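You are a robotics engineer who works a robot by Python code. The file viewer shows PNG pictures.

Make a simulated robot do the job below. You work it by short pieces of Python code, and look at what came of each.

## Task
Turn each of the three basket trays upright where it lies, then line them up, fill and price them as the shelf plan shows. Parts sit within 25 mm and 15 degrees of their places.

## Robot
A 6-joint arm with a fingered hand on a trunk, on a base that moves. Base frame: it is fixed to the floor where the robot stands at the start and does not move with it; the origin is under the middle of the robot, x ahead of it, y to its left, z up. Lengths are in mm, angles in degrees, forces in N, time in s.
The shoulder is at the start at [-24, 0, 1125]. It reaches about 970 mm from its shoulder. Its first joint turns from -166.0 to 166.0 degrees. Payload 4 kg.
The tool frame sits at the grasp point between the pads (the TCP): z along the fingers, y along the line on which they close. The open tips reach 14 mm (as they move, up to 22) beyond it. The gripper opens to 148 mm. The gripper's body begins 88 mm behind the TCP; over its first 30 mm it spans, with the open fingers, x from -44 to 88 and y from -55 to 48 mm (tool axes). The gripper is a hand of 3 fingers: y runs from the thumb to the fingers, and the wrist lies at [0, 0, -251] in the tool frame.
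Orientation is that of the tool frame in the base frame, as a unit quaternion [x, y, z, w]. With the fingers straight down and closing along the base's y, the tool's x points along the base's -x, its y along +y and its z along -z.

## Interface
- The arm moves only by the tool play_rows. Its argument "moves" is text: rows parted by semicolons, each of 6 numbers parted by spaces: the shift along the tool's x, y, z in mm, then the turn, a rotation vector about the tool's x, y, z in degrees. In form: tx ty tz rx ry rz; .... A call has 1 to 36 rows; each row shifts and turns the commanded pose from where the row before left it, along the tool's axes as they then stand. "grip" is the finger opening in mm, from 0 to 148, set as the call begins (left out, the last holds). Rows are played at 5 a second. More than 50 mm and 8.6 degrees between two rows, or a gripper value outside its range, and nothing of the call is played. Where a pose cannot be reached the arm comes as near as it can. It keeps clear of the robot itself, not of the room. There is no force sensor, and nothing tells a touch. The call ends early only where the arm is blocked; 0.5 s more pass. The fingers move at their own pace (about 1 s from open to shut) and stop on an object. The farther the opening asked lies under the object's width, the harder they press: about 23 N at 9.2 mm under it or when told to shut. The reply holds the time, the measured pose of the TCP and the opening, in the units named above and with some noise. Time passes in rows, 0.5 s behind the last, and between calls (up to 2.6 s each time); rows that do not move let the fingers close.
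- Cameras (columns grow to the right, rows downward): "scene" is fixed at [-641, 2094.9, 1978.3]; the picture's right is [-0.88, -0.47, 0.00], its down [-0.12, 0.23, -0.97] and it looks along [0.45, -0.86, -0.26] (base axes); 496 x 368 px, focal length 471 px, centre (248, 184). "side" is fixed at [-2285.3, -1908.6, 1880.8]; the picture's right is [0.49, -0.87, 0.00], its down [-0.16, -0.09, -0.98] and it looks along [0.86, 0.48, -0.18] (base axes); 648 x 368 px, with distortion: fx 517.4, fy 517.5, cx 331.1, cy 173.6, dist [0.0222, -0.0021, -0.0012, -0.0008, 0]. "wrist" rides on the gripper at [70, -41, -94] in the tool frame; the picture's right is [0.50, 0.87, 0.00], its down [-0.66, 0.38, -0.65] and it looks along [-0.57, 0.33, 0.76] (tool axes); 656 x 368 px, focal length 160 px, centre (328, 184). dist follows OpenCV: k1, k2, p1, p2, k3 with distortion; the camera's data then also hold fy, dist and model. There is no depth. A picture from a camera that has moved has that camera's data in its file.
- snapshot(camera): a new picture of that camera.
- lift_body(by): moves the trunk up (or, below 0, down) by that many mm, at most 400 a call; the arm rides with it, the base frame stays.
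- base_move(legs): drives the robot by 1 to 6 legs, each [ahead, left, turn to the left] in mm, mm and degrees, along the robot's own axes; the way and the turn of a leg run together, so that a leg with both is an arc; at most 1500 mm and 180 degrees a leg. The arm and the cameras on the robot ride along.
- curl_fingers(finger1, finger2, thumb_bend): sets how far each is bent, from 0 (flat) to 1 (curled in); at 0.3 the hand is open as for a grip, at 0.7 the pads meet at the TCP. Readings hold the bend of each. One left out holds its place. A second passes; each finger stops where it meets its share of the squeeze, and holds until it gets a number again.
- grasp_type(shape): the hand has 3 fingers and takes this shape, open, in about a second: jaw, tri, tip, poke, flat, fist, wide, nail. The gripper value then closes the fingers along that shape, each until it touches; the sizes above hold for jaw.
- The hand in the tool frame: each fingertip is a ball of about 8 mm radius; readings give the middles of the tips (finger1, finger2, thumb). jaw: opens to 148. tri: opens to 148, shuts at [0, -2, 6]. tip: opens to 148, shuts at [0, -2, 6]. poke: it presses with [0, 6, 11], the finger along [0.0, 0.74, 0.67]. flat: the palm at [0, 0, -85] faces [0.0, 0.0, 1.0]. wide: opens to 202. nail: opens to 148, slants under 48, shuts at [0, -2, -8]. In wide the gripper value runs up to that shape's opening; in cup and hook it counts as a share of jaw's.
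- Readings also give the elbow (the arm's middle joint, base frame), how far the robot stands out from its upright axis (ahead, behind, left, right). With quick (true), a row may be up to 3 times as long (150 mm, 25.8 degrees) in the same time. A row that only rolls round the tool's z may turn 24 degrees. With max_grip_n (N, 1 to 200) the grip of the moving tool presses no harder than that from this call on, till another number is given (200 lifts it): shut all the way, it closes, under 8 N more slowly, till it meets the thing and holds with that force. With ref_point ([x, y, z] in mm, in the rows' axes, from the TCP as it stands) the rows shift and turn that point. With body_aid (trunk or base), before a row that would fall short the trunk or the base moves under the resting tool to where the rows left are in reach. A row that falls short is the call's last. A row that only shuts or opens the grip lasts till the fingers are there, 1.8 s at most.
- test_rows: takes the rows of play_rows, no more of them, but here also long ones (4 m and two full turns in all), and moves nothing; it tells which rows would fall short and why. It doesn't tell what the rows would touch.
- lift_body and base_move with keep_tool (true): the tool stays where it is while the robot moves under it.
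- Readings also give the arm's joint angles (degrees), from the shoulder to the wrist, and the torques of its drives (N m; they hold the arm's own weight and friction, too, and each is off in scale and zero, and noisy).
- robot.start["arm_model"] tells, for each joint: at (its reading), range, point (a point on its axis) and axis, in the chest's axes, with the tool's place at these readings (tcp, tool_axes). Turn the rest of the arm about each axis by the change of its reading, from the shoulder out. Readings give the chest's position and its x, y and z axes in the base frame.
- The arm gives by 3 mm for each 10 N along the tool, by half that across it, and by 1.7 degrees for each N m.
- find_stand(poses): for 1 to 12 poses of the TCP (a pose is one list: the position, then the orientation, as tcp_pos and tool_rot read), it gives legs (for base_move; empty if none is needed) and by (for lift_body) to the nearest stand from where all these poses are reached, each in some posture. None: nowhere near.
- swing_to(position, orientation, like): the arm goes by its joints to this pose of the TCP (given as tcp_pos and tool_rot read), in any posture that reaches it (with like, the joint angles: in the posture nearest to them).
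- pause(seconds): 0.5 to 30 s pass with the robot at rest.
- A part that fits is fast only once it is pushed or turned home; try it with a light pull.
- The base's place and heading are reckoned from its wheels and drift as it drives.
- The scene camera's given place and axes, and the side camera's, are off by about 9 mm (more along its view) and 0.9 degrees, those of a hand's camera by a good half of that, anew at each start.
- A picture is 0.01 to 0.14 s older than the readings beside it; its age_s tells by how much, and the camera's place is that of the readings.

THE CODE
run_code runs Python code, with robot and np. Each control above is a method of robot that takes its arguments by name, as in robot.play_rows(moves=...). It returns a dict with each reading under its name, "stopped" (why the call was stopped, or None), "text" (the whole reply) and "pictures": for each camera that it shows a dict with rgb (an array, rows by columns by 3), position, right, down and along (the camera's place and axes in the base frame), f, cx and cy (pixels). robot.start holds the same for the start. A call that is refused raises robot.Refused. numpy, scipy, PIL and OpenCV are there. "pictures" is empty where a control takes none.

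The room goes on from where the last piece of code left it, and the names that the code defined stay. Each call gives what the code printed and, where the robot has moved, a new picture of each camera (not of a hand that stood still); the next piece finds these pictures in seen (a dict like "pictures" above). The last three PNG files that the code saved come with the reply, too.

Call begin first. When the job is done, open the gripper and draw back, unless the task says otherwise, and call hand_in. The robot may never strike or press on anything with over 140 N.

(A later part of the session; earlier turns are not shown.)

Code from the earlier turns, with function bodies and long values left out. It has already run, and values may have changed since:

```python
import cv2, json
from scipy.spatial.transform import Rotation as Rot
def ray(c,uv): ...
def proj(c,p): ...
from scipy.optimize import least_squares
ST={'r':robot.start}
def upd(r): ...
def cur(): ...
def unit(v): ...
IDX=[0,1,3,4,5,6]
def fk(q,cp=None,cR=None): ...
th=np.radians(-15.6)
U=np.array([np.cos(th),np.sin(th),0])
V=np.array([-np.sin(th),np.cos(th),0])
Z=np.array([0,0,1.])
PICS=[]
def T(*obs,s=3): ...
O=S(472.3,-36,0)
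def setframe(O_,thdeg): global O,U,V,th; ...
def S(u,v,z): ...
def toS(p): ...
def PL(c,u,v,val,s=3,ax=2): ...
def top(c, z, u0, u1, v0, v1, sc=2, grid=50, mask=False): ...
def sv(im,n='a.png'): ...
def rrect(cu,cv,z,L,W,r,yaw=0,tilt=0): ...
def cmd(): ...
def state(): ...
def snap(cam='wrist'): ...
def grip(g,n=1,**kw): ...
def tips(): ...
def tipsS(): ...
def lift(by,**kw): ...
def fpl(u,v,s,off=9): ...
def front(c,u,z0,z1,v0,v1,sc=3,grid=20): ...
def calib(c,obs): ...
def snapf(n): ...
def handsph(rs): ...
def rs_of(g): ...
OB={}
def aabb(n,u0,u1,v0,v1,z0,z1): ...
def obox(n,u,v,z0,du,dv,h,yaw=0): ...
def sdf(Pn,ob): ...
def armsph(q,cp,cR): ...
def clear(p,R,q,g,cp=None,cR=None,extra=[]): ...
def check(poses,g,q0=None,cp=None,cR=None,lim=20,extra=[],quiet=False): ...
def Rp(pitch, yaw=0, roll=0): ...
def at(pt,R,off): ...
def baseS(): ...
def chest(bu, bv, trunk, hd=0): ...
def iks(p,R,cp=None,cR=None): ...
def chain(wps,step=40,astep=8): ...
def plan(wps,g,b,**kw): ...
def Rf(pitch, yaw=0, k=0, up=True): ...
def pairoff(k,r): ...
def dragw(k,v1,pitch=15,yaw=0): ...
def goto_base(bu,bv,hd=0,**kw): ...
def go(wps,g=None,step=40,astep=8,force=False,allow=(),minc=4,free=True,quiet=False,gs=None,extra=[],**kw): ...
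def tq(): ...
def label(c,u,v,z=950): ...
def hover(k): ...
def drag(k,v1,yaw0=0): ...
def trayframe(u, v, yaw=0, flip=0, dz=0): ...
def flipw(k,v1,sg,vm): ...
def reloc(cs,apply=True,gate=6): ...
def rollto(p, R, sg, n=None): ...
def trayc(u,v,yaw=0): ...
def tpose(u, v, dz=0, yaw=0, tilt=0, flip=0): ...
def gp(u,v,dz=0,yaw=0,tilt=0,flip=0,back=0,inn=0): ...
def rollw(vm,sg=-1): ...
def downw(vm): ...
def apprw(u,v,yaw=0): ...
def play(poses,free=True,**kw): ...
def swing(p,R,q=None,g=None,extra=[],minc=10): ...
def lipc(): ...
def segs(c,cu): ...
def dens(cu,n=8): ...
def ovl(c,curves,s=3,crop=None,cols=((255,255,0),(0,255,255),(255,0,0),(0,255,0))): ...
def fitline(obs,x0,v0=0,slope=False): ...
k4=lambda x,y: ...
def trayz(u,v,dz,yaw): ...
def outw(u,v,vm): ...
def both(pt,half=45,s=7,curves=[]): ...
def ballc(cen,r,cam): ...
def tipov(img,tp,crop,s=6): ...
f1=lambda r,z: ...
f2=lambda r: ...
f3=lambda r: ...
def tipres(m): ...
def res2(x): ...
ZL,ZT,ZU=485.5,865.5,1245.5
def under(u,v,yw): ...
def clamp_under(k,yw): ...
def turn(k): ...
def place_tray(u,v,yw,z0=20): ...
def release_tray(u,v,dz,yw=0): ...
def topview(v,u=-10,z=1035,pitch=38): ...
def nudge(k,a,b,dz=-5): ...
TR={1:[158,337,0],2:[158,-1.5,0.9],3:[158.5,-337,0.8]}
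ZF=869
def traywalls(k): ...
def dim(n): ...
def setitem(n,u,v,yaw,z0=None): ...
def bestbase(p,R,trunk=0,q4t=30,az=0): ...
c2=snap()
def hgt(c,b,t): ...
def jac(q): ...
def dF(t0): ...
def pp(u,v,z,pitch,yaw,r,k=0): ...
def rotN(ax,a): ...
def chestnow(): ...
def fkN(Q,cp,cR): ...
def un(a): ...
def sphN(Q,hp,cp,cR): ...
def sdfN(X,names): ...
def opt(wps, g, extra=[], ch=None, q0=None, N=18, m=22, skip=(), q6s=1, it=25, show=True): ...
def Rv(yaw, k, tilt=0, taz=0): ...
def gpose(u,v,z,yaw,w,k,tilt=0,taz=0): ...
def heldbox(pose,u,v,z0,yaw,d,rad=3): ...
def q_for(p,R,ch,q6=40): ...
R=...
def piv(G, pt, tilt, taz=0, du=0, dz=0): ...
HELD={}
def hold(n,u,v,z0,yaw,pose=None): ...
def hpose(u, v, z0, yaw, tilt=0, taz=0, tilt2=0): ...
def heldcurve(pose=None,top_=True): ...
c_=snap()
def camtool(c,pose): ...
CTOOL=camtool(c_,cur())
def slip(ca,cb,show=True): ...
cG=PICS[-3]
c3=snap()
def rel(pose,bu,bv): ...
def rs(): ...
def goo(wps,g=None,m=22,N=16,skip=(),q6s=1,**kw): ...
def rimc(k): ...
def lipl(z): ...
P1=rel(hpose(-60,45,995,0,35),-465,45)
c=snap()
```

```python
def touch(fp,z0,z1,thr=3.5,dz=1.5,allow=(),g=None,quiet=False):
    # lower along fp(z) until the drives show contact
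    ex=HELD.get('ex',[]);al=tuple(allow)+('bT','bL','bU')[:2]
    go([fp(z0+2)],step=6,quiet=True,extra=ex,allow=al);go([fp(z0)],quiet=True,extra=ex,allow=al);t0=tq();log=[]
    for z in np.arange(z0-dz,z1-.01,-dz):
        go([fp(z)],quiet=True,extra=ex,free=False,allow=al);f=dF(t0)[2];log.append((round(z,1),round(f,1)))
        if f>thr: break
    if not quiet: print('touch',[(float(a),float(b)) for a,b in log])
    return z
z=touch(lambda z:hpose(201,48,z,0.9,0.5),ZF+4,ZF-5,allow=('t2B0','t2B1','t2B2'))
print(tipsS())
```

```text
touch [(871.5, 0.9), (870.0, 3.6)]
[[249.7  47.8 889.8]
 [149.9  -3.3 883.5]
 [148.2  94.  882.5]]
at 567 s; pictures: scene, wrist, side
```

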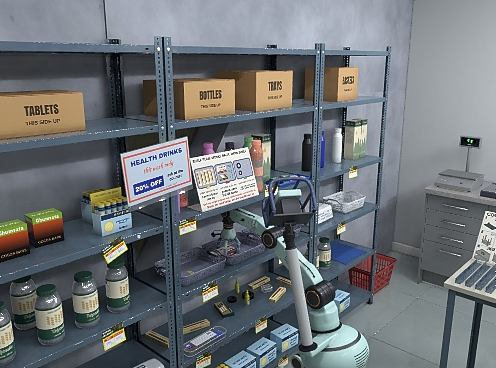

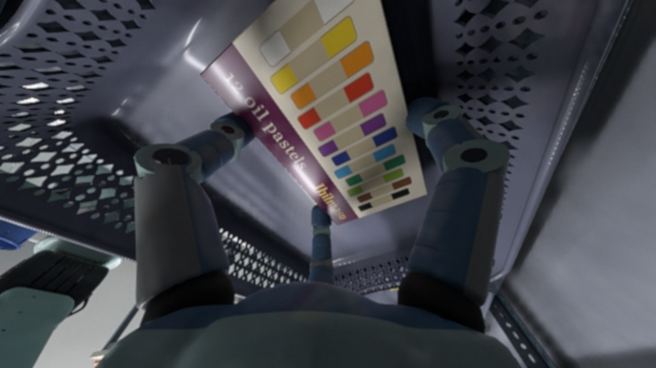

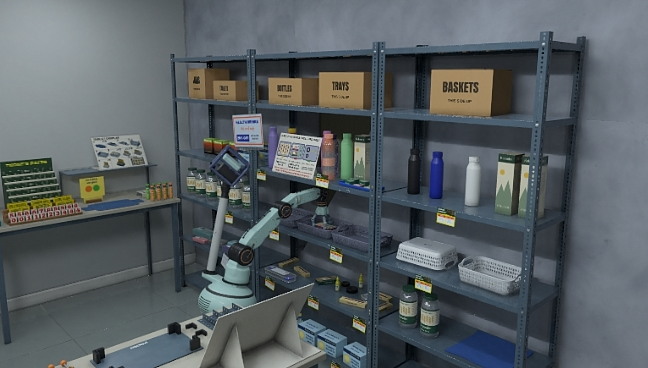

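```python
E=cmd();r=grip(134,2);print(tips());HELD.clear();setitem('pastel',201,48,0.9,ZF+1.5)
tS=tipsS();pv=(tS[1]+tS[2])/2;print(tS)
AL=('pastel','t2B0','t2B1','t2B2')
go([piv(E,pv,13,0,0,0)],step=8,astep=3,allow=AL)
upd(robot.curl_fingers(finger1=0.47));print(tipsS())
go([piv(E,pv,13,0,21,0)],step=5,allow=AL,free=False);print(tipsS())
go([piv(E,pv,15,0,8,2),piv(E,pv,25,0,0,35)],step=10,allow=AL)
R=Rf(45,0,1,False)
goo([(S(100,30,975),Rf(48,0,0,True)),(S(30,0,1020),R)])
grip(148,2);upd(robot.pause(seconds=.5));c=snap()
sv(top(c,ZF+21,0,320,-190,190,3,20),'a.png')
```

```text
[[ 64.9  36.8   5.8]
 [-64.1  37.    5.5]
 [ -0.3 -74.8   5.8]]
[[254.2  45.3 888.6]
 [144.5 -22.4 883.5]
 [140.4 106.3 883.2]]
chk n=5 err 0.0 dq 7 q4 37..63 q5 0..0 q6 68..92 q7 58..58 {'bT': '9 tip3@3', 'bU': '18 fore@4', 't2B0': '6 tip1@0', 't2B1': '10 tip1@0', 't2B2': '15 f1.2@0', 'pastel': '2 tip1@0'}
[[234.3  46.7 906.4]
 [145.1 -20.6 882.9]
 [141.  108.1 881.1]]
chk n=5 err 0.0 dq 2 q4 55..63 q5 0..0 q6 68..71 q7 58..58 {'bT': '8 tip3@0', 'bU': '19 fore@0', 't2B0': '14 tip1@4', 't2B1': '7 f1.2@4', 't2B2': '8 f1.2@4', 'pastel': '-15 tip2@4'}
[[250.1  42.8 906.9]
 [165.5 -23.3 883.9]
 [162.9 106.5 883. ]]
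chk n=7 err 0.0 dq 4 q4 55..75 q5 0..1 q6 53..71 q7 57..58 {'bT': '9 tip3@0', 'bU': '-1 fore@6', 't2B1': '17 f1.2@0', 't2B2': '19 f1.2@0', 'pastel': '-9 tip2@0'}
Traceback (most recent call last):
  File "code109", line 7, in <module>
    go([piv(E,pv,15,0,8,2),piv(E,pv,25,0,0,35)],step=10,allow=AL)
    ~~^^^^^^^^^^^^^^^^^^^^^^^^^^^^^^^^^^^^^^^^^^^^^^^^^^^^^^^^^^^
  File "code32", line 13, in go
    if (not ok or bad) and not force: raise RuntimeError('path refused %s'%bad)
                                      ^^^^^^^^^^^^^^^^^^^^^^^^^^^^^^^^^^^^^^^^^
RuntimeError: path refused {'bU': (np.float64(-1.1235448794477705), 'fore', 6)}
at 573 s; pictures: scene, wrist, side
```

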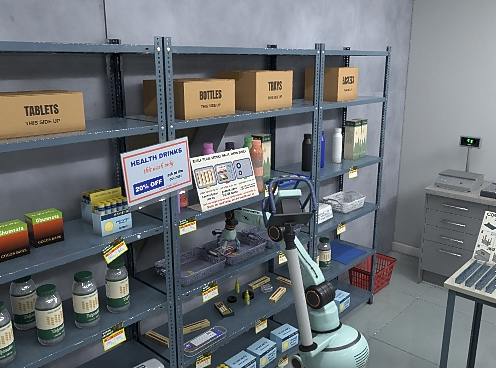

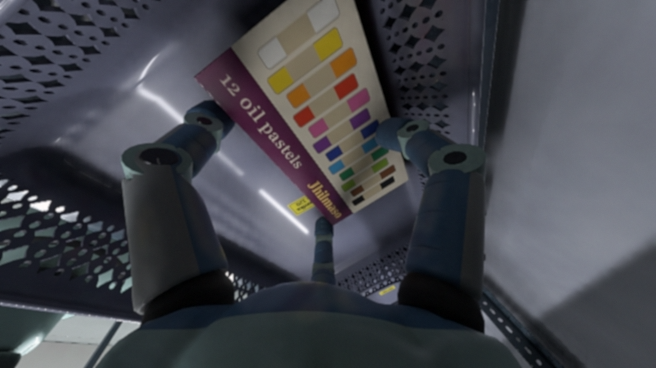

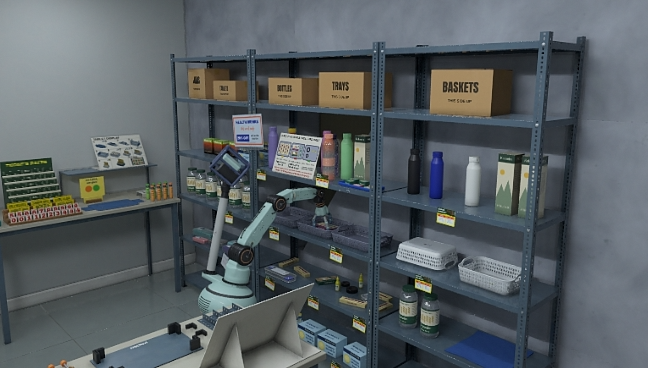

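```python
setitem('pastel',216,48,1,ZF+1.5)
go([piv(E,pv,15,0,5,2)],step=10,allow=AL,quiet=True)
goo([(S(100,30,975),Rf(48,0,0,True)),(S(30,0,1020),Rf(45,0,1,False))])
grip(148,2);upd(robot.pause(seconds=.5));c=snap()
def trayview(c,k,z=ZF+21,sc=3):
    u,v,y=TR[k];im=top(c,z,u-160,u+160,v-200,v+200,sc,0)
    def dr(cu,col): 
        s_=toS(cu);cv2.polylines(im,[np.stack([(v+200-s_[:,1])*sc,(u+160-s_[:,0])*sc],1).astype(np.int32)],False,col,1,cv2.LINE_AA)
    for n,(du,dv,L,W_) in TGT[k].items():
        a=np.radians(y);dr(rrect(u+du*np.cos(a)-dv*np.sin(a),v+du*np.sin(a)+dv*np.cos(a),z,L,W_,1 if L!=W_ else L/2,y),(0,255,0))
    rim=toS(rimc(k));cp_=toS(c['position']);rim=cp_+(rim-cp_)*((z-cp_[2])/(932.5-cp_[2]));dr(np.array([S(*x) for x in rim]),(255,255,0))
    return im
TGT={1:{'p%d'%i:(0,56*i,45,180) for i in range(-2,3)},2:{'pastel':(52,49.5,153,87),'pens':(-53,49.5,148,73),'c1':(65,-91,55,40),'c2':(0,-91,55,40),'c3':(-65,-91,55,40)},3:{'tapeW':(50,70,76,76),'tapeS':(-50,70,58,58),'g1':(43,-35,28,28),'g2':(43,-106,28,28)}}
sv(trayview(c,2),'a.png')
```

```text
opt {'bT': '11 tip3@0.0', 'bU': '14 fore@1.0', 'pastel': '13 tip1@0.0'} q [ -0. -21.  64.   0.  33.  58.] [ 11.  19. 109.  17.  65.  99.]
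at 579 s; pictures: scene, wrist, side, a.png
```

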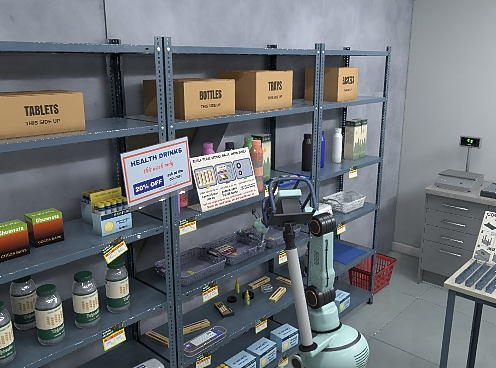

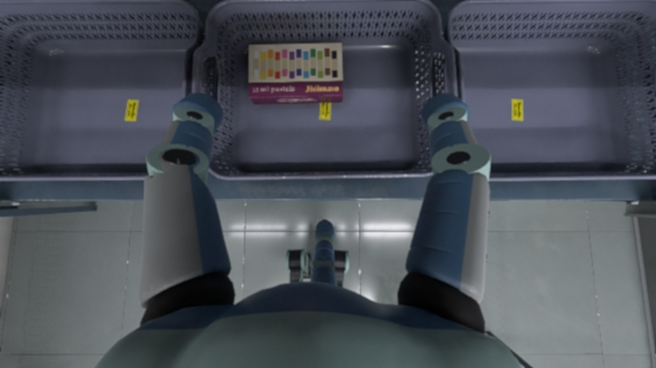

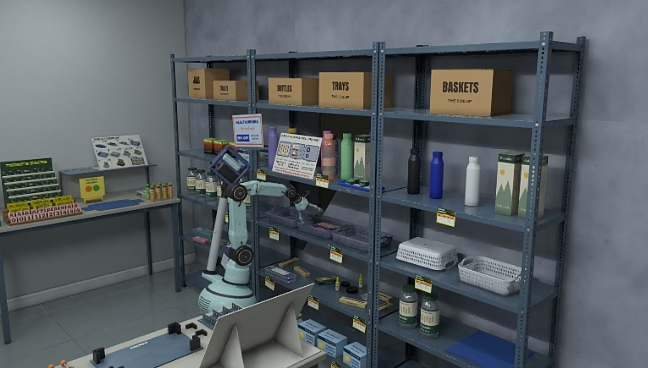

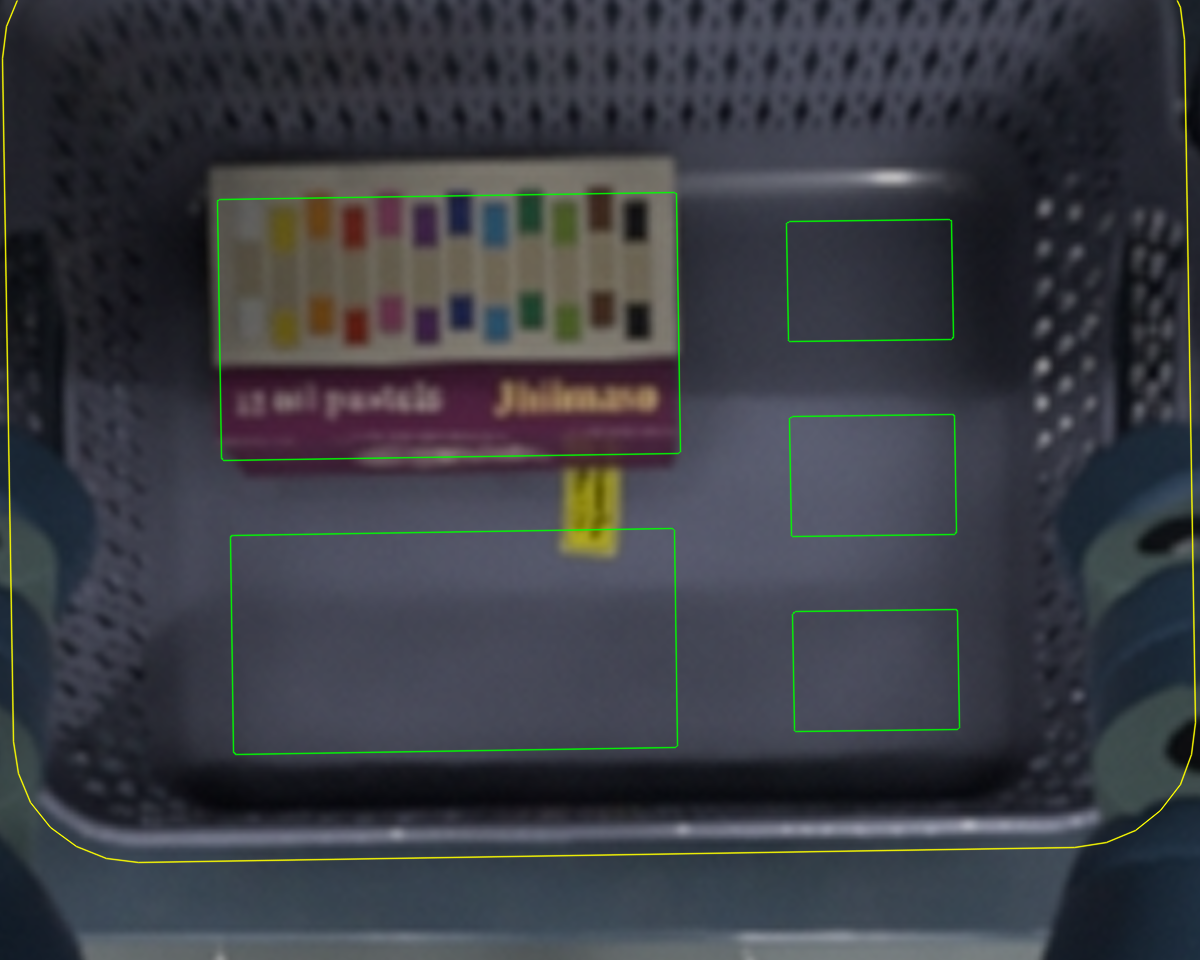

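```python
cT2=c
sv(ovl(c,[rimc(1),rimc(2),rimc(3),lipl(ZT)],3,(0,0,656,230)),'a.png')
```

```text
at 579 s; pictures: a.png
```

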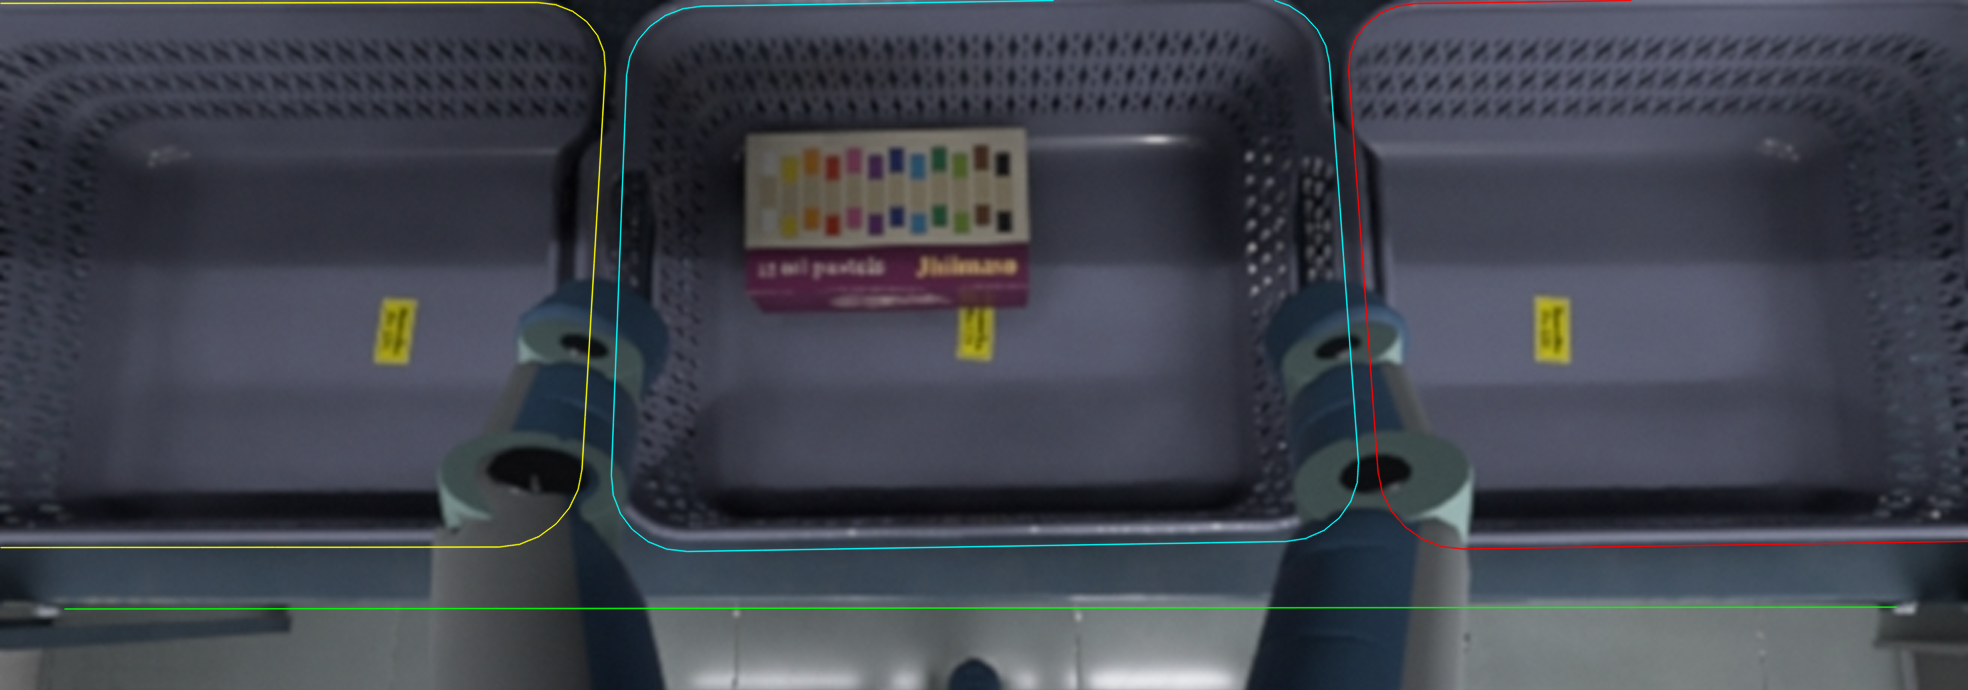

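```python
setframe(O+3*U,np.degrees(th));TR[2]=[159.5,-1.5,0.9];traywalls(2);setitem('pastel',217,50,1,ZF+1.5)
STK={k:PL(cT2,x,y,ZF+1.5) for k,(x,y) in {1:(395,331),3:(1552,329)}.items()};print(STK)
def bend(r): return float(0.3+(82-r)/183)
def stands(P,g,bus,dvs,extra=[],skip=()):
    v=toS(P[0])[1]
    for bu in bus:
        for dv in dvs:
            ch=chest(bu,v+dv,0);q=q_for(*P,ch);e=np.linalg.norm(fk(q,*ch)[0]-P[0]);cl=clear(*P,q,g,*ch,extra)
            print(bu,round(v+dv),'e%.0f'%e,q[IDX].round(),{k:(round(x[0]),x[1]) for k,x in cl.items() if x[0]<30 and k not in skip})
stands(pp(172,-118,ZL+42,45,0,26.5),[82,40,40],(-620,-580,-540),(120,200),skip=('g1',))
stands(pp(329,-188,ZL+42,35,0,26.5),[82,40,40],(-540,-500,-460),(120,200),skip=('g2','g1'))
stands(pp(329,-188,ZL+42,25,0,26.5),[82,40,40],(-560,-520,-480),(120,200),skip=('g2','g1'))
```

```text
{1: array([157.3, 339.3, 870.5]), 3: array([ 157.6, -332.3,  870.5])}
-620 2 e0 [ 11.  58.  62.  81.   9. -27.] {'bL': (29, 'tip3'), 'tapeW': (27, 'tip2')}
-620 82 e0 [ 17.  62.  54.  68.  16. -16.] {'bL': (29, 'tip3'), 'tapeW': (27, 'tip2')}
-580 2 e0 [ 11.  53.  75. 122.  11. -68.] {'bL': (29, 'tip3'), 'bT': (28, 'fore'), 'tapeW': (27, 'tip2')}
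-580 82 e0 [ 18.  56.  68.  97.  16. -47.] {'bL': (29, 'tip3'), 'tapeW': (27, 'tip2')}
-540 2 e0 [ 12.  49.  86. 140.  16. -88.] {'bL': (29, 'tip3'), 'bT': (17, 'fore'), 'tapeW': (27, 'tip2')}
-540 82 e0 [ 19.  51.  80. 117.  19. -68.] {'bL': (29, 'tip3'), 'bT': (20, 'fore'), 'tapeW': (27, 'tip2')}
-540 -68 e0 [ 10.  72.  36.  72.  10. -15.] {'bL': (28, 'tip3'), 'bT': (14, 'fore'), 'wall': (8, 'tip1'), 'tagTR': (13, 'fore'), 'tapeW': (23, 'f2.1'), 'tapeS': (22, 'f3.1')}
-540 12 e2 [16. 84. 12. 44. 21. 12.] {'bL': (28, 'tip3'), 'wall': (8, 'tip1'), 'tapeW': (23, 'f2.1'), 'tapeS': (22, 'f3.1')}
-500 -68 e0 [ 10.  63.  56. 131.  13. -76.] {'bL': (28, 'tip3'), 'bT': (-23, 'fore'), 'wall': (8, 'tip1'), 'tagTR': (15, 'fore'), 't2F0': (29, 'fore'), 't2R0': (22, 'fore'), 't3F0': (27, 'fore'), 't3L0': (24, 'fore'), 'tapeW': (23, 'f2.1'), 'tapeS': (22, 'f3.1')}
-500 12 e0 [ 17.  68.  48. 102.  16. -49.] {'bL': (28, 'tip3'), 'bT': (-10, 'fore'), 'wall': (8, 'tip1'), 'tagTR': (28, 'fore'), 'tapeW': (23, 'f2.1'), 'tapeS': (22, 'f3.1')}
-460 -68 e0 [ 11.  58.  70. 148.  19. -93.] {'bL': (28, 'tip3'), 'bT': (-42, 'fore'), 'wall': (8, 'tip1'), 'tagTR': (18, 'fore'), 't2F0': (3, 'fore'), 't2R0': (-4, 'fore'), 't2F1': (14, 'fore'), 't2R1': (8, 'fore'), 't2F2': (21, 'fore'), 't2R2': (22, 'fore'), 't3F0': (2, 'fore'), 't3L0': (2, 'fore'), 't3F1': (13, 'fore'), 't3L1': (11, 'fore'), 't3F2': (21, 'fore'), 't3L2': (21, 'fore'), 'tapeW': (23, 'f2.1'), 'tapeS': (22, 'f3.1')}
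-460 12 e0 [ 18.  61.  64. 126.  21. -74.] {'bL': (28, 'tip3'), 'bT': (-34, 'fore'), 'wall': (8, 'tip1'), 't2F0': (12, 'fore'), 't2R0': (6, 'fore'), 't2F1': (24, 'fore'), 't2R1': (22, 'fore'), 't3F0': (19, 'fore'), 't3L0': (22, 'fore'), 'tapeW': (23, 'f2.1'), 'tapeS': (22, 'f3.1')}
-560 -68 e0 [ 10.  78.  31. 128.  12. -71.] {'bL': (26, 'f3.2'), 'wall': (23, 'tip1'), 'tagTR': (27, 'fore'), 'tapeW': (16, 'f2.1'), 'tapeS': (19, 'f3.1')}
-560 12 e7 [ 16.  87.  12.  82.  15. -24.] {'bL': (26, 'f3.2'), 'wall': (23, 'tip1'), 'tapeW': (16, 'f2.1'), 'tapeS': (19, 'f3.1')}
-520 -68 e0 [ 10.  68.  54. 153.  23. -97.] {'bL': (26, 'f3.2'), 'bT': (13, 'fore'), 'wall': (23, 'tip1'), 'tagTR': (13, 'fore'), 'tapeW': (16, 'f2.1'), 'tapeS': (19, 'f3.1')}
-520 12 e0 [ 17.  72.  45. 132.  22. -77.] {'bL': (26, 'f3.2'), 'bT': (28, 'fore'), 'wall': (23, 'tip1'), 'tapeW': (16, 'f2.1'), 'tapeS': (19, 'f3.1')}
-480 -68 e0 [  11.   62.   68.  159.   31. -104.] {'bL': (26, 'f3.2'), 'bT': (-19, 'fore'), 'wall': (23, 'tip1'), 'tagTR': (12, 'fore'), 't2R0': (27, 'fore'), 't3L0': (29, 'fore'), 'tapeW': (16, 'f2.1'), 'tapeS': (19, 'f3.1')}
-480 12 e0 [ 18.  65.  61. 143.  30. -91.] {'bL': (26, 'f3.2'), 'bT': (-8, 'fore'), 'wall': (23, 'tip1'), 'tagTR': (27, 'fore'), 'tapeW': (16, 'f2.1'), 'tapeS': (19, 'f3.1')}
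at 579 s; pictures: none, as the robot has not moved
```

```python
def out_up(k=0,up=True,g=None):
    b=baseS();goo([(S(-80,b[1],1000),Rf(55,0,k,up))],g=g,N=10)
def fingers(r1,r2,r3): return upd(robot.curl_fingers(finger1=bend(r1),finger2=bend(r2),thumb_bend=bend(r3)))
out_up();goto_base(-620,82)
fingers(82,48,48)
goo([(S(-110,-60,800),Rf(55,0,0,True)),pp(-70,-118,ZL+90,45,0,26.5),pp(95,-118,ZL+50,45,0,26.5)],m=35)
upd(robot.pause(seconds=.5));c=snap();state()
def circ(u,v,z,r): a=np.linspace(0,2*np.pi,25);return np.array([S(u+r*np.cos(t),v+r*np.sin(t),z) for t in a])
def bottle(u,v,z0): return [circ(u,v,z0,14.5),circ(u,v,z0+55,14.5),circ(u,v,z0+97,3)]
sv(ovl(c,bottle(172,-118,ZL)+bottle(329,-188,ZL),3),'a.png')
```

```text
opt {} q [ -2. -34. 109.  -1.  35.  61.] [ 11. -21. 118.  17.  47. 100.]
base [-619.3   82.    -0.8]
opt {'g1': '13 tip1@15.0'} q [ -2. -34.  79.  -1.  18. -66.] [ 18.  51. 118. 114.  47.  61.]
t 591.6 tcpS [  99.5 -118.2  549.5] z [0.71, -0.0, -0.71] y [0.35, -0.87, 0.36] gap 99.4 q [ 18.3  50.7  79.3 114.7  17.8 -66.1] trunk -2.0
at 592 s; pictures: scene, wrist, side, a.png
```

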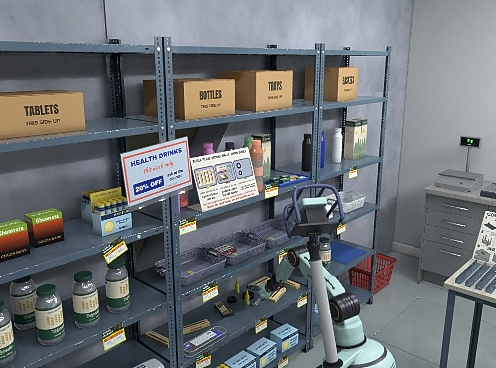

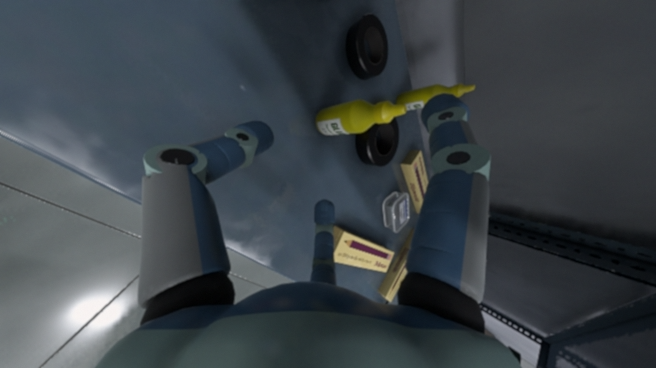

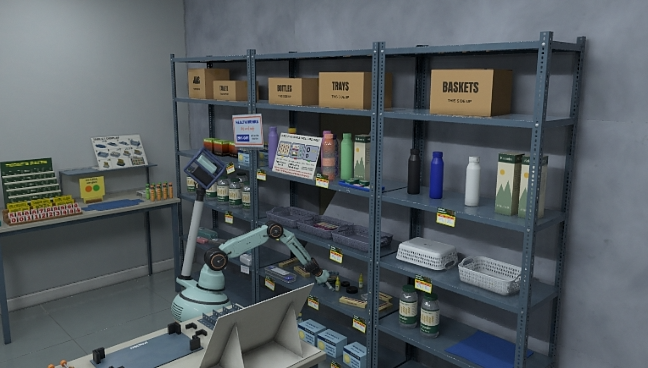

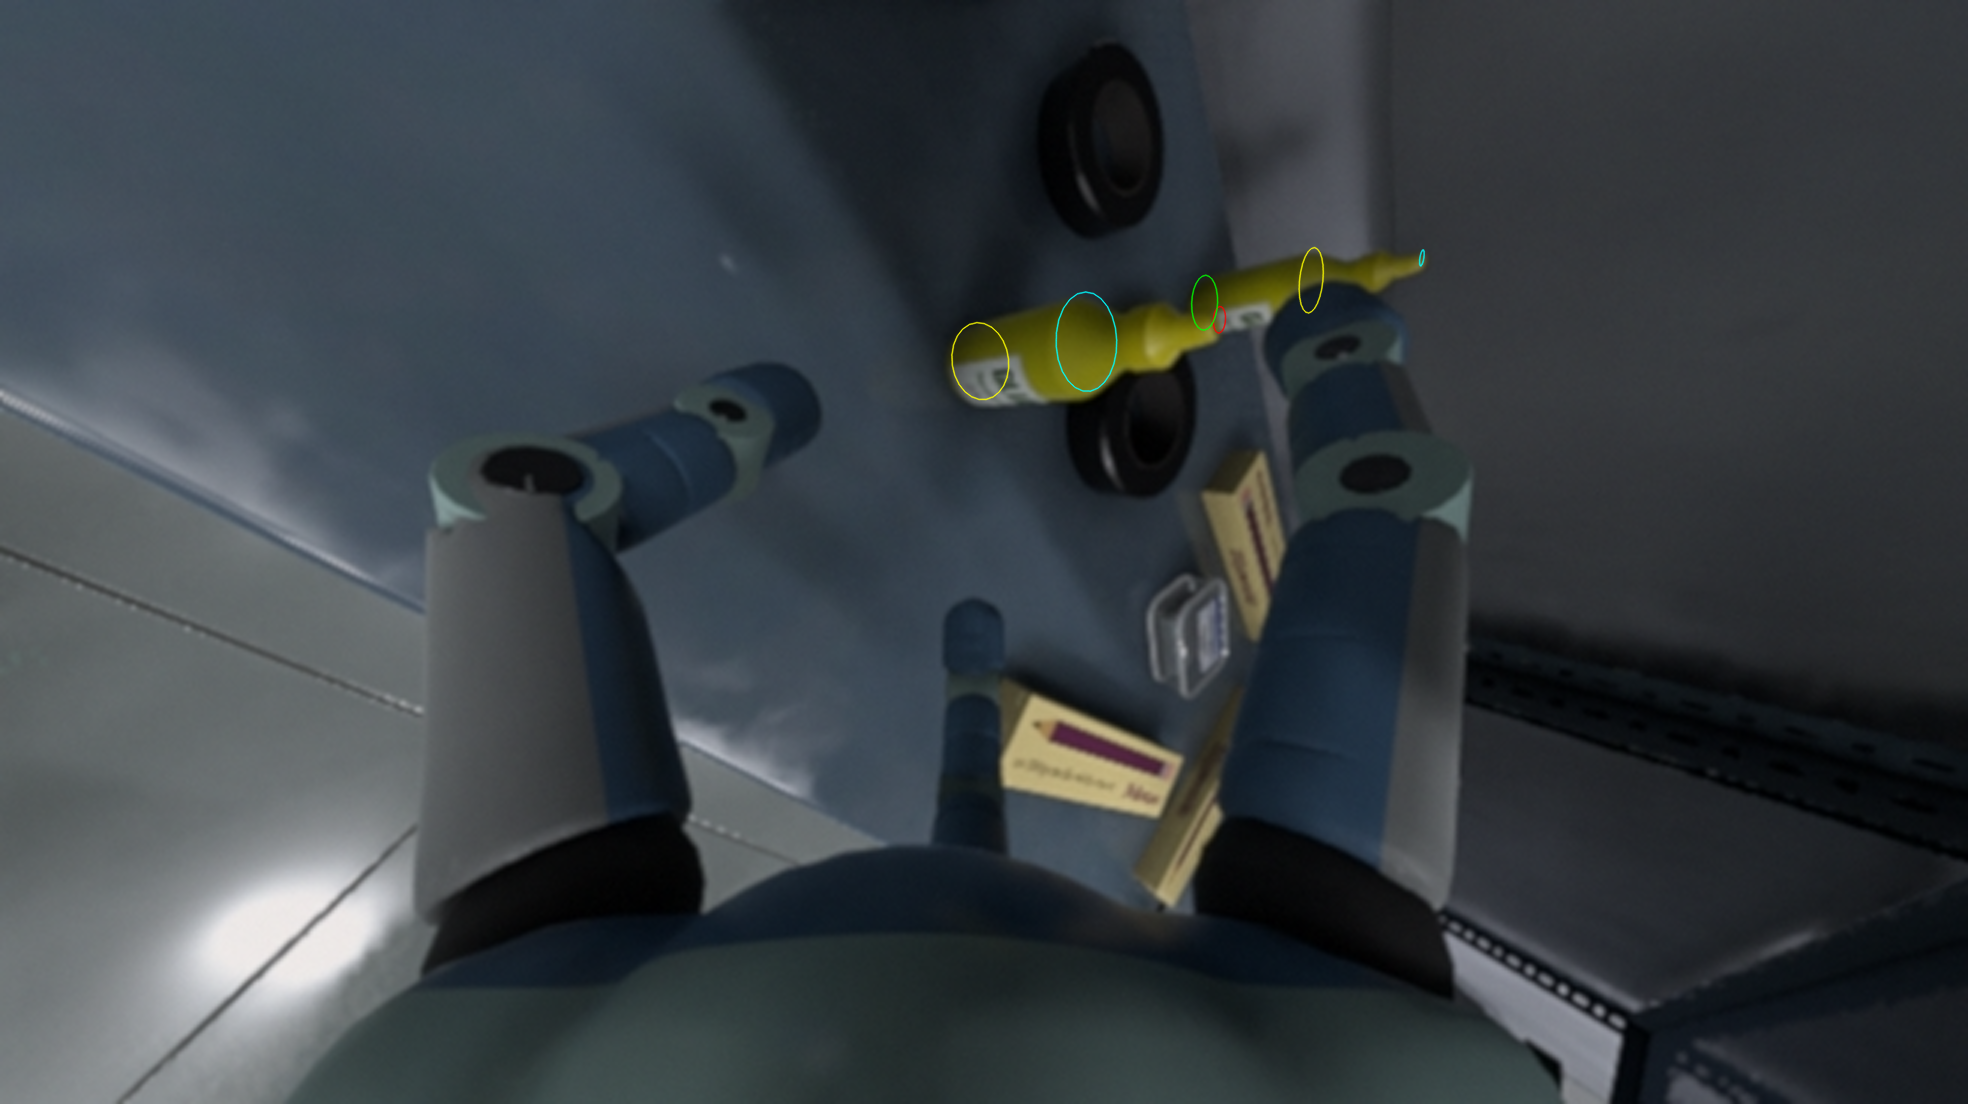

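```python
print(PL(c,978,367,ZL),PL(c,1215,327,ZL+97),T((c,1215,327),(c2,1443,204)))
cg1=c
u,v=170.5,-121
OB.pop('g1')
go([pp(150,v,ZL+56,45,0,26.5),pp(u,v,ZL+41,45,0,26.5)],step=15)
upd(robot.pause(seconds=.5));c=snap();print(tipsS())
sv(ovl(c,bottle(u,v,ZL)+[circ(u,v,ZL+41,14.5)],3,(130,0,530,270)),'a.png')
```

```text
[ 169.4 -118.7  485.5] [ 169.6 -118.5  582.5] (array([ 166.2, -116. ,  583.8]), array([1., 1.]))
chk n=6 err 0.0 dq 10 q4 54..79 q5 68..115 q6 15..18 q7 -66..-16 {}
[[ 236.8 -121.9  594.6]
 [ 161.9 -165.7  519.9]
 [ 162.   -80.1  519.2]]
at 594 s; pictures: scene, wrist, side, a.png
```

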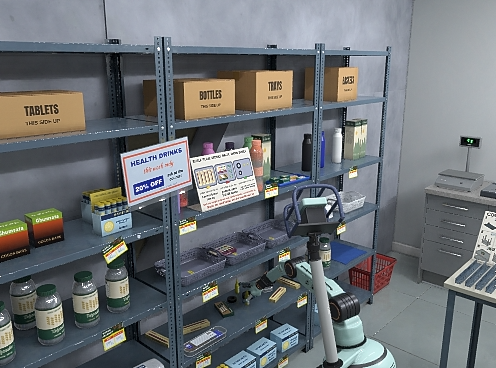

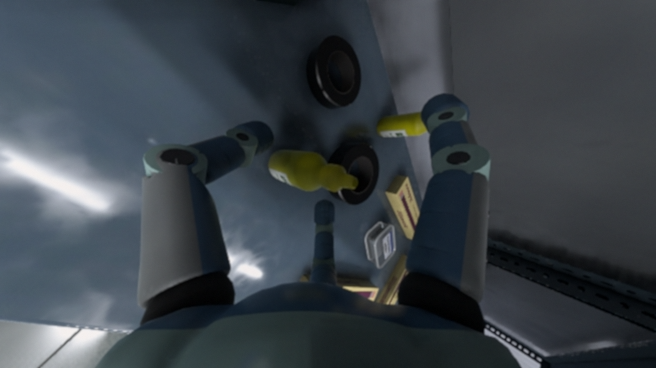

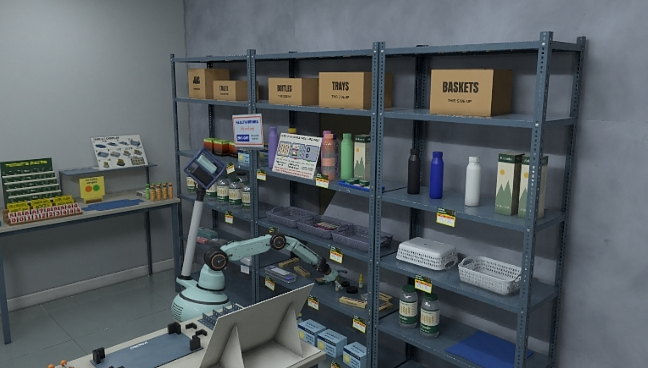

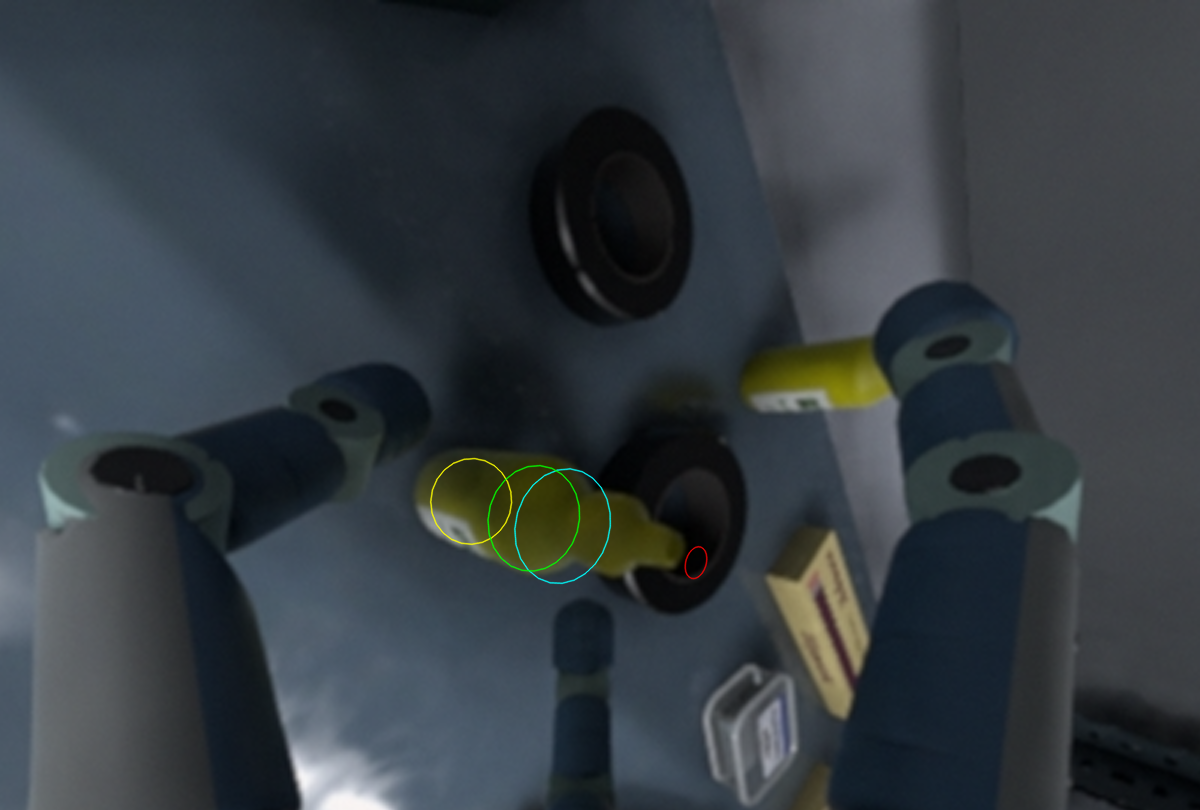

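```python
print(PL(c,847,496,ZL),PL(c,1062,548,ZL+97),T((c,1062,548),(cg1,1215,327)),T((c,847,496),(cg1,978,367)))
u,v=167,-118.3
go([pp(u,v,ZL+41,45,0,26.5)],quiet=True)
fingers(82,31,31);print(tips(),tipsS())
c=snap();tS=tipsS()
def ballsS(c):
    out=[]
    for t in tipsS():
        P_=S(*t);d=unit(P_-c['position']);a=unit(np.cross(d,Z+.01));b=np.cross(d,a);out.append(np.array([P_+8.5*(a*np.cos(x)+b*np.sin(x)) for x in np.linspace(0,6.3,20)]))
    return out
sv(ovl(c,bottle(u,v,ZL)+[circ(u,v,ZL+41,14.5)]+ballsS(c),6,(220,100,400,240)),'a.png')
```

```text
[ 167.8 -115.7  485.5] [ 167.8 -114.   582.5] (array([ 169.1, -117.2,  581.6]), array([1.6, 1.6])) (array([ 167.3, -116.3,  488.1]), array([1.4, 1.4]))
[[ 71.1  41.2   5.9]
 [-27.1  16.7   5.8]
 [ -0.1 -32.3   6.1]] [[ 233.6 -117.2  595.6]
 [ 164.8 -145.1  526.9]
 [ 164.3  -89.2  525.7]]
at 595 s; pictures: scene, wrist, side, a.png
```

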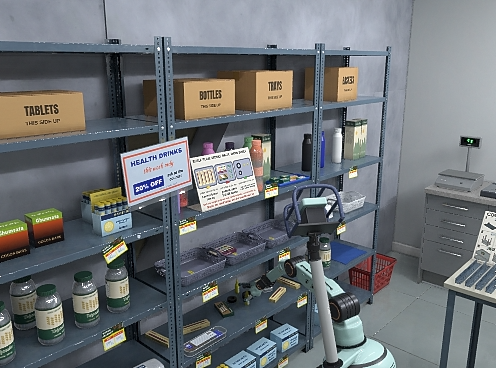

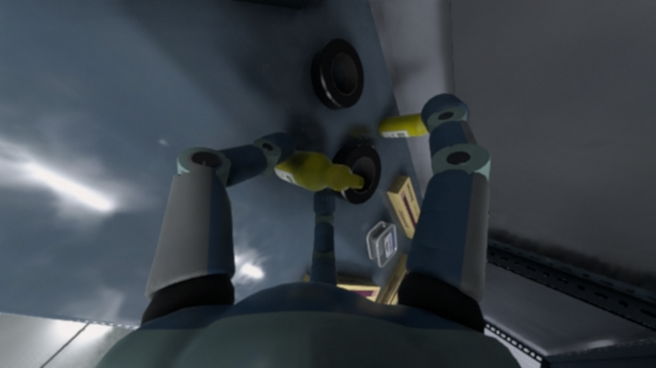

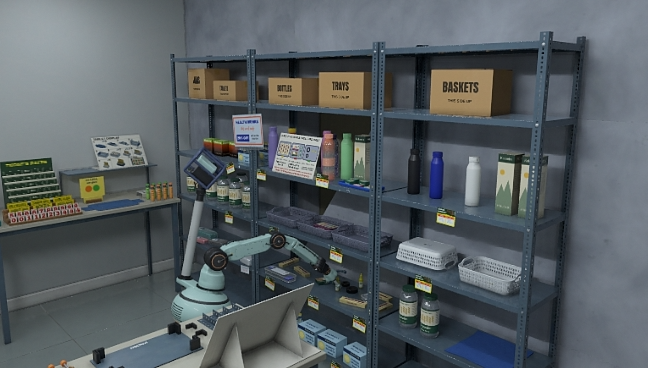

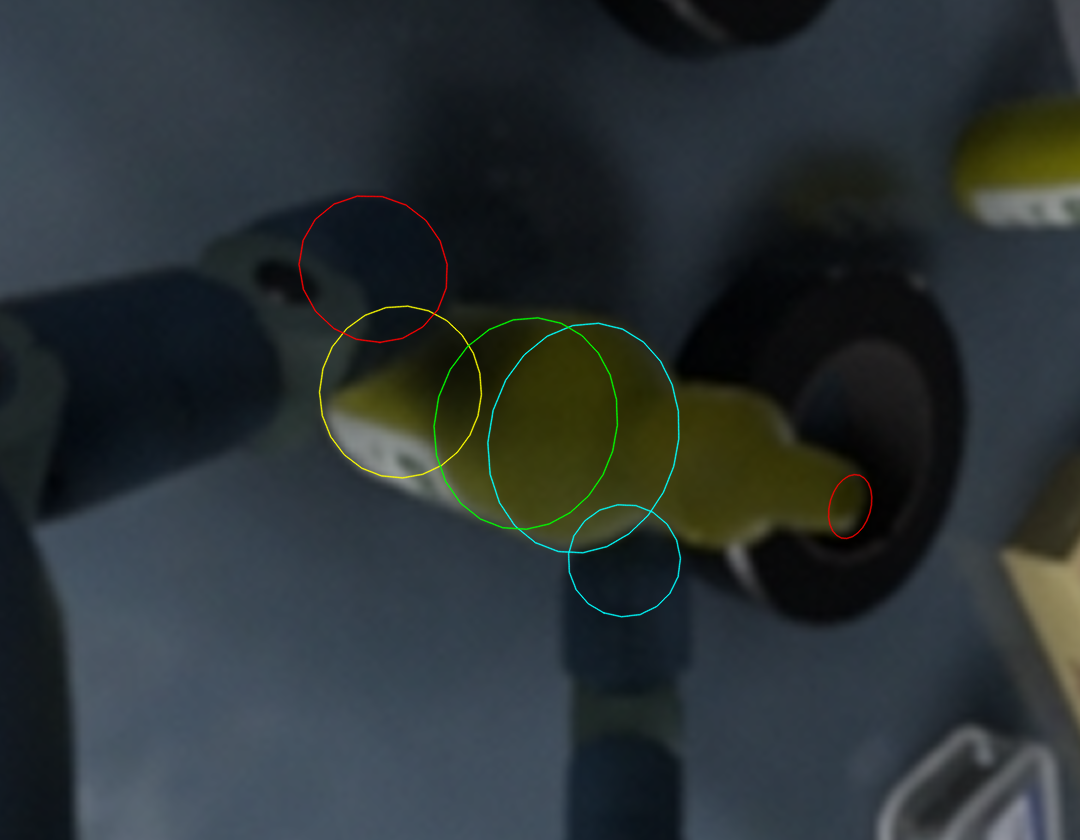

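```python
u,v=168.5,-117.8
go([pp(u,v,ZL+41,45,0,26.5)],quiet=True)
r=fingers(82,22.5,22.5);print(tips(),tipsS(),r['bend'])
ca=snap()
go([pp(u,v,ZL+41+15,45,0,26.5)],step=5,quiet=True);upd(robot.pause(seconds=1));print(tips())
c=snap()
sv(np.hstack([ovl(ca,bottle(167.5,-117,ZL)+ballsS(c),5,(220,100,400,240)),ovl(c,bottle(167.5,-117,ZL+15),5,(220,100,400,240))]),'a.png')
sv(both(S(u,v,ZL+60),30,10),'b.png')
```

```text
[[ 71.1  41.2   5.9]
 [-19.5  12.1   6.6]
 [  0.3 -23.4   6.7]] [[ 236.4 -118.4  594.7]
 [ 171.1 -138.5  528.4]
 [ 170.8  -97.9  527.8]] [0.3, 0.62, 0.63]
[[ 71.1  41.2   5.9]
 [-20.   12.2   7.3]
 [  0.2 -22.8   7.2]]
at 599 s; pictures: scene, wrist, side, a.png, b.png
```

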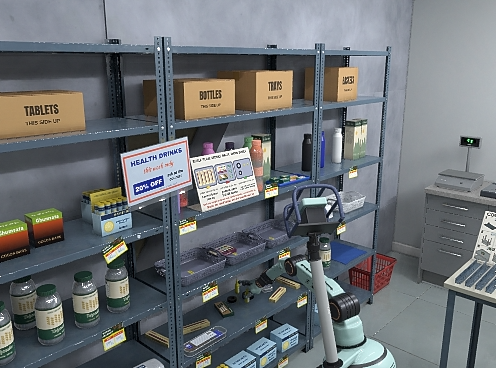

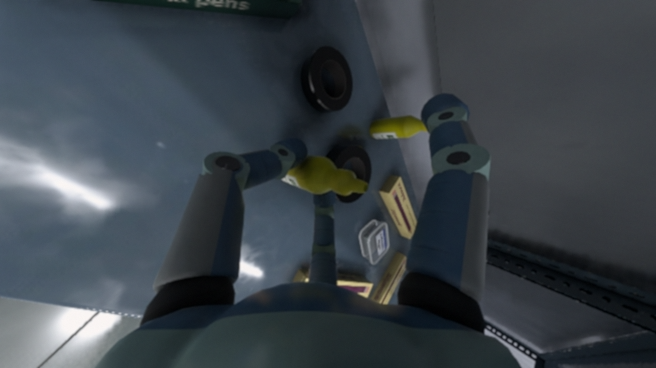

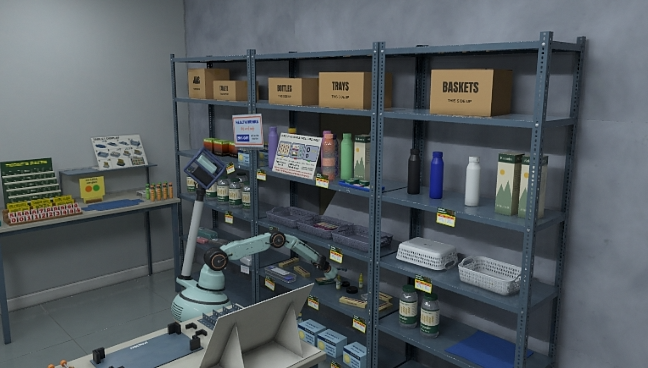

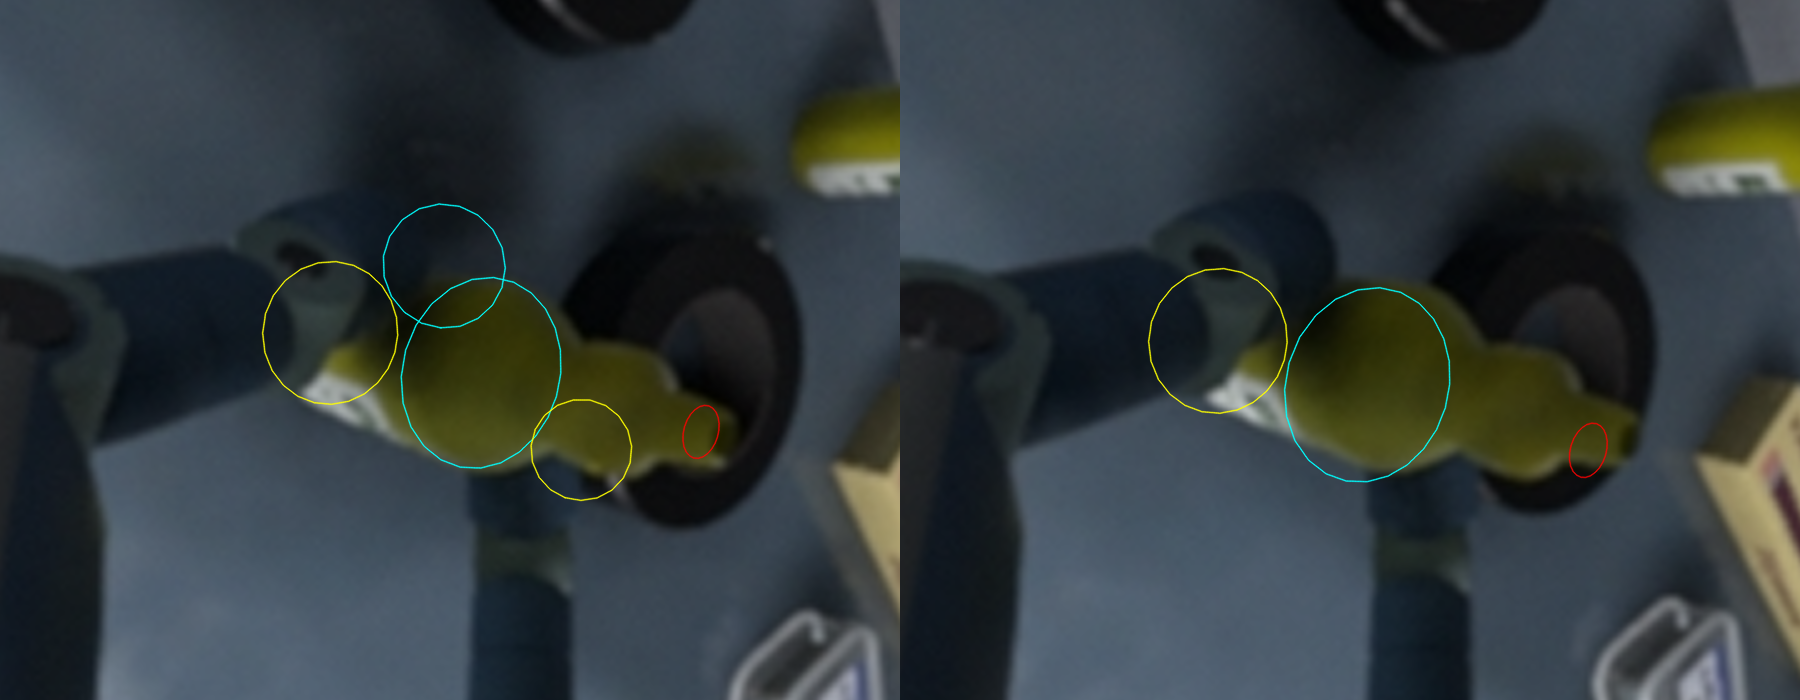

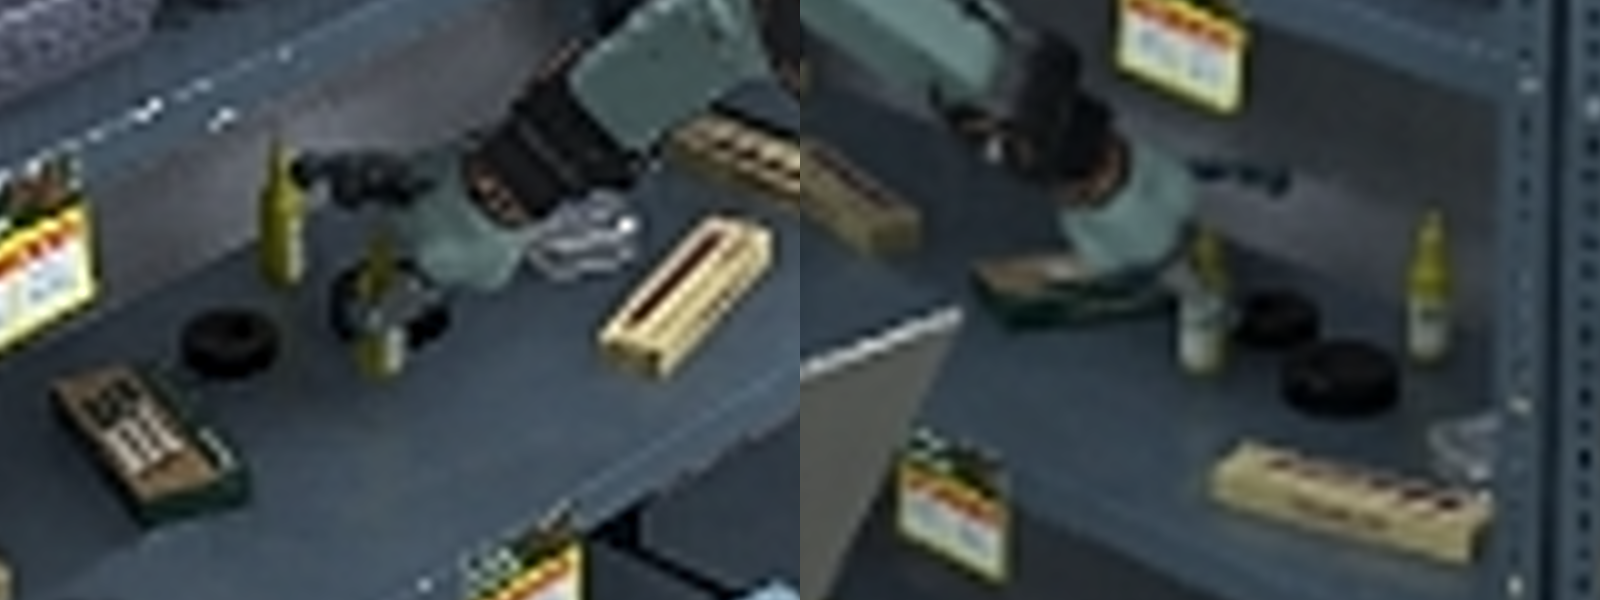

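```python
r=fingers(82,20,20);print(tips(),r['bend']);upd(robot.pause(seconds=2));print(tips())
cb=snap()
sv(np.hstack([ovl(c,bottle(167.5,-117,ZL+15),5,(220,100,400,240)),ovl(cb,bottle(167.5,-117,ZL+15),5,(220,100,400,240))]),'a.png')
```

```text
[[ 71.1  41.2   5.9]
 [-19.8  12.6   6.8]
 [  0.1 -22.4   4.4]] [0.3, 0.61, 0.62]
[[ 71.1  41.2   5.9]
 [-19.8  12.6   6.8]
 [  0.1 -22.4   4.4]]
at 602 s; pictures: scene, wrist, side, a.png
```

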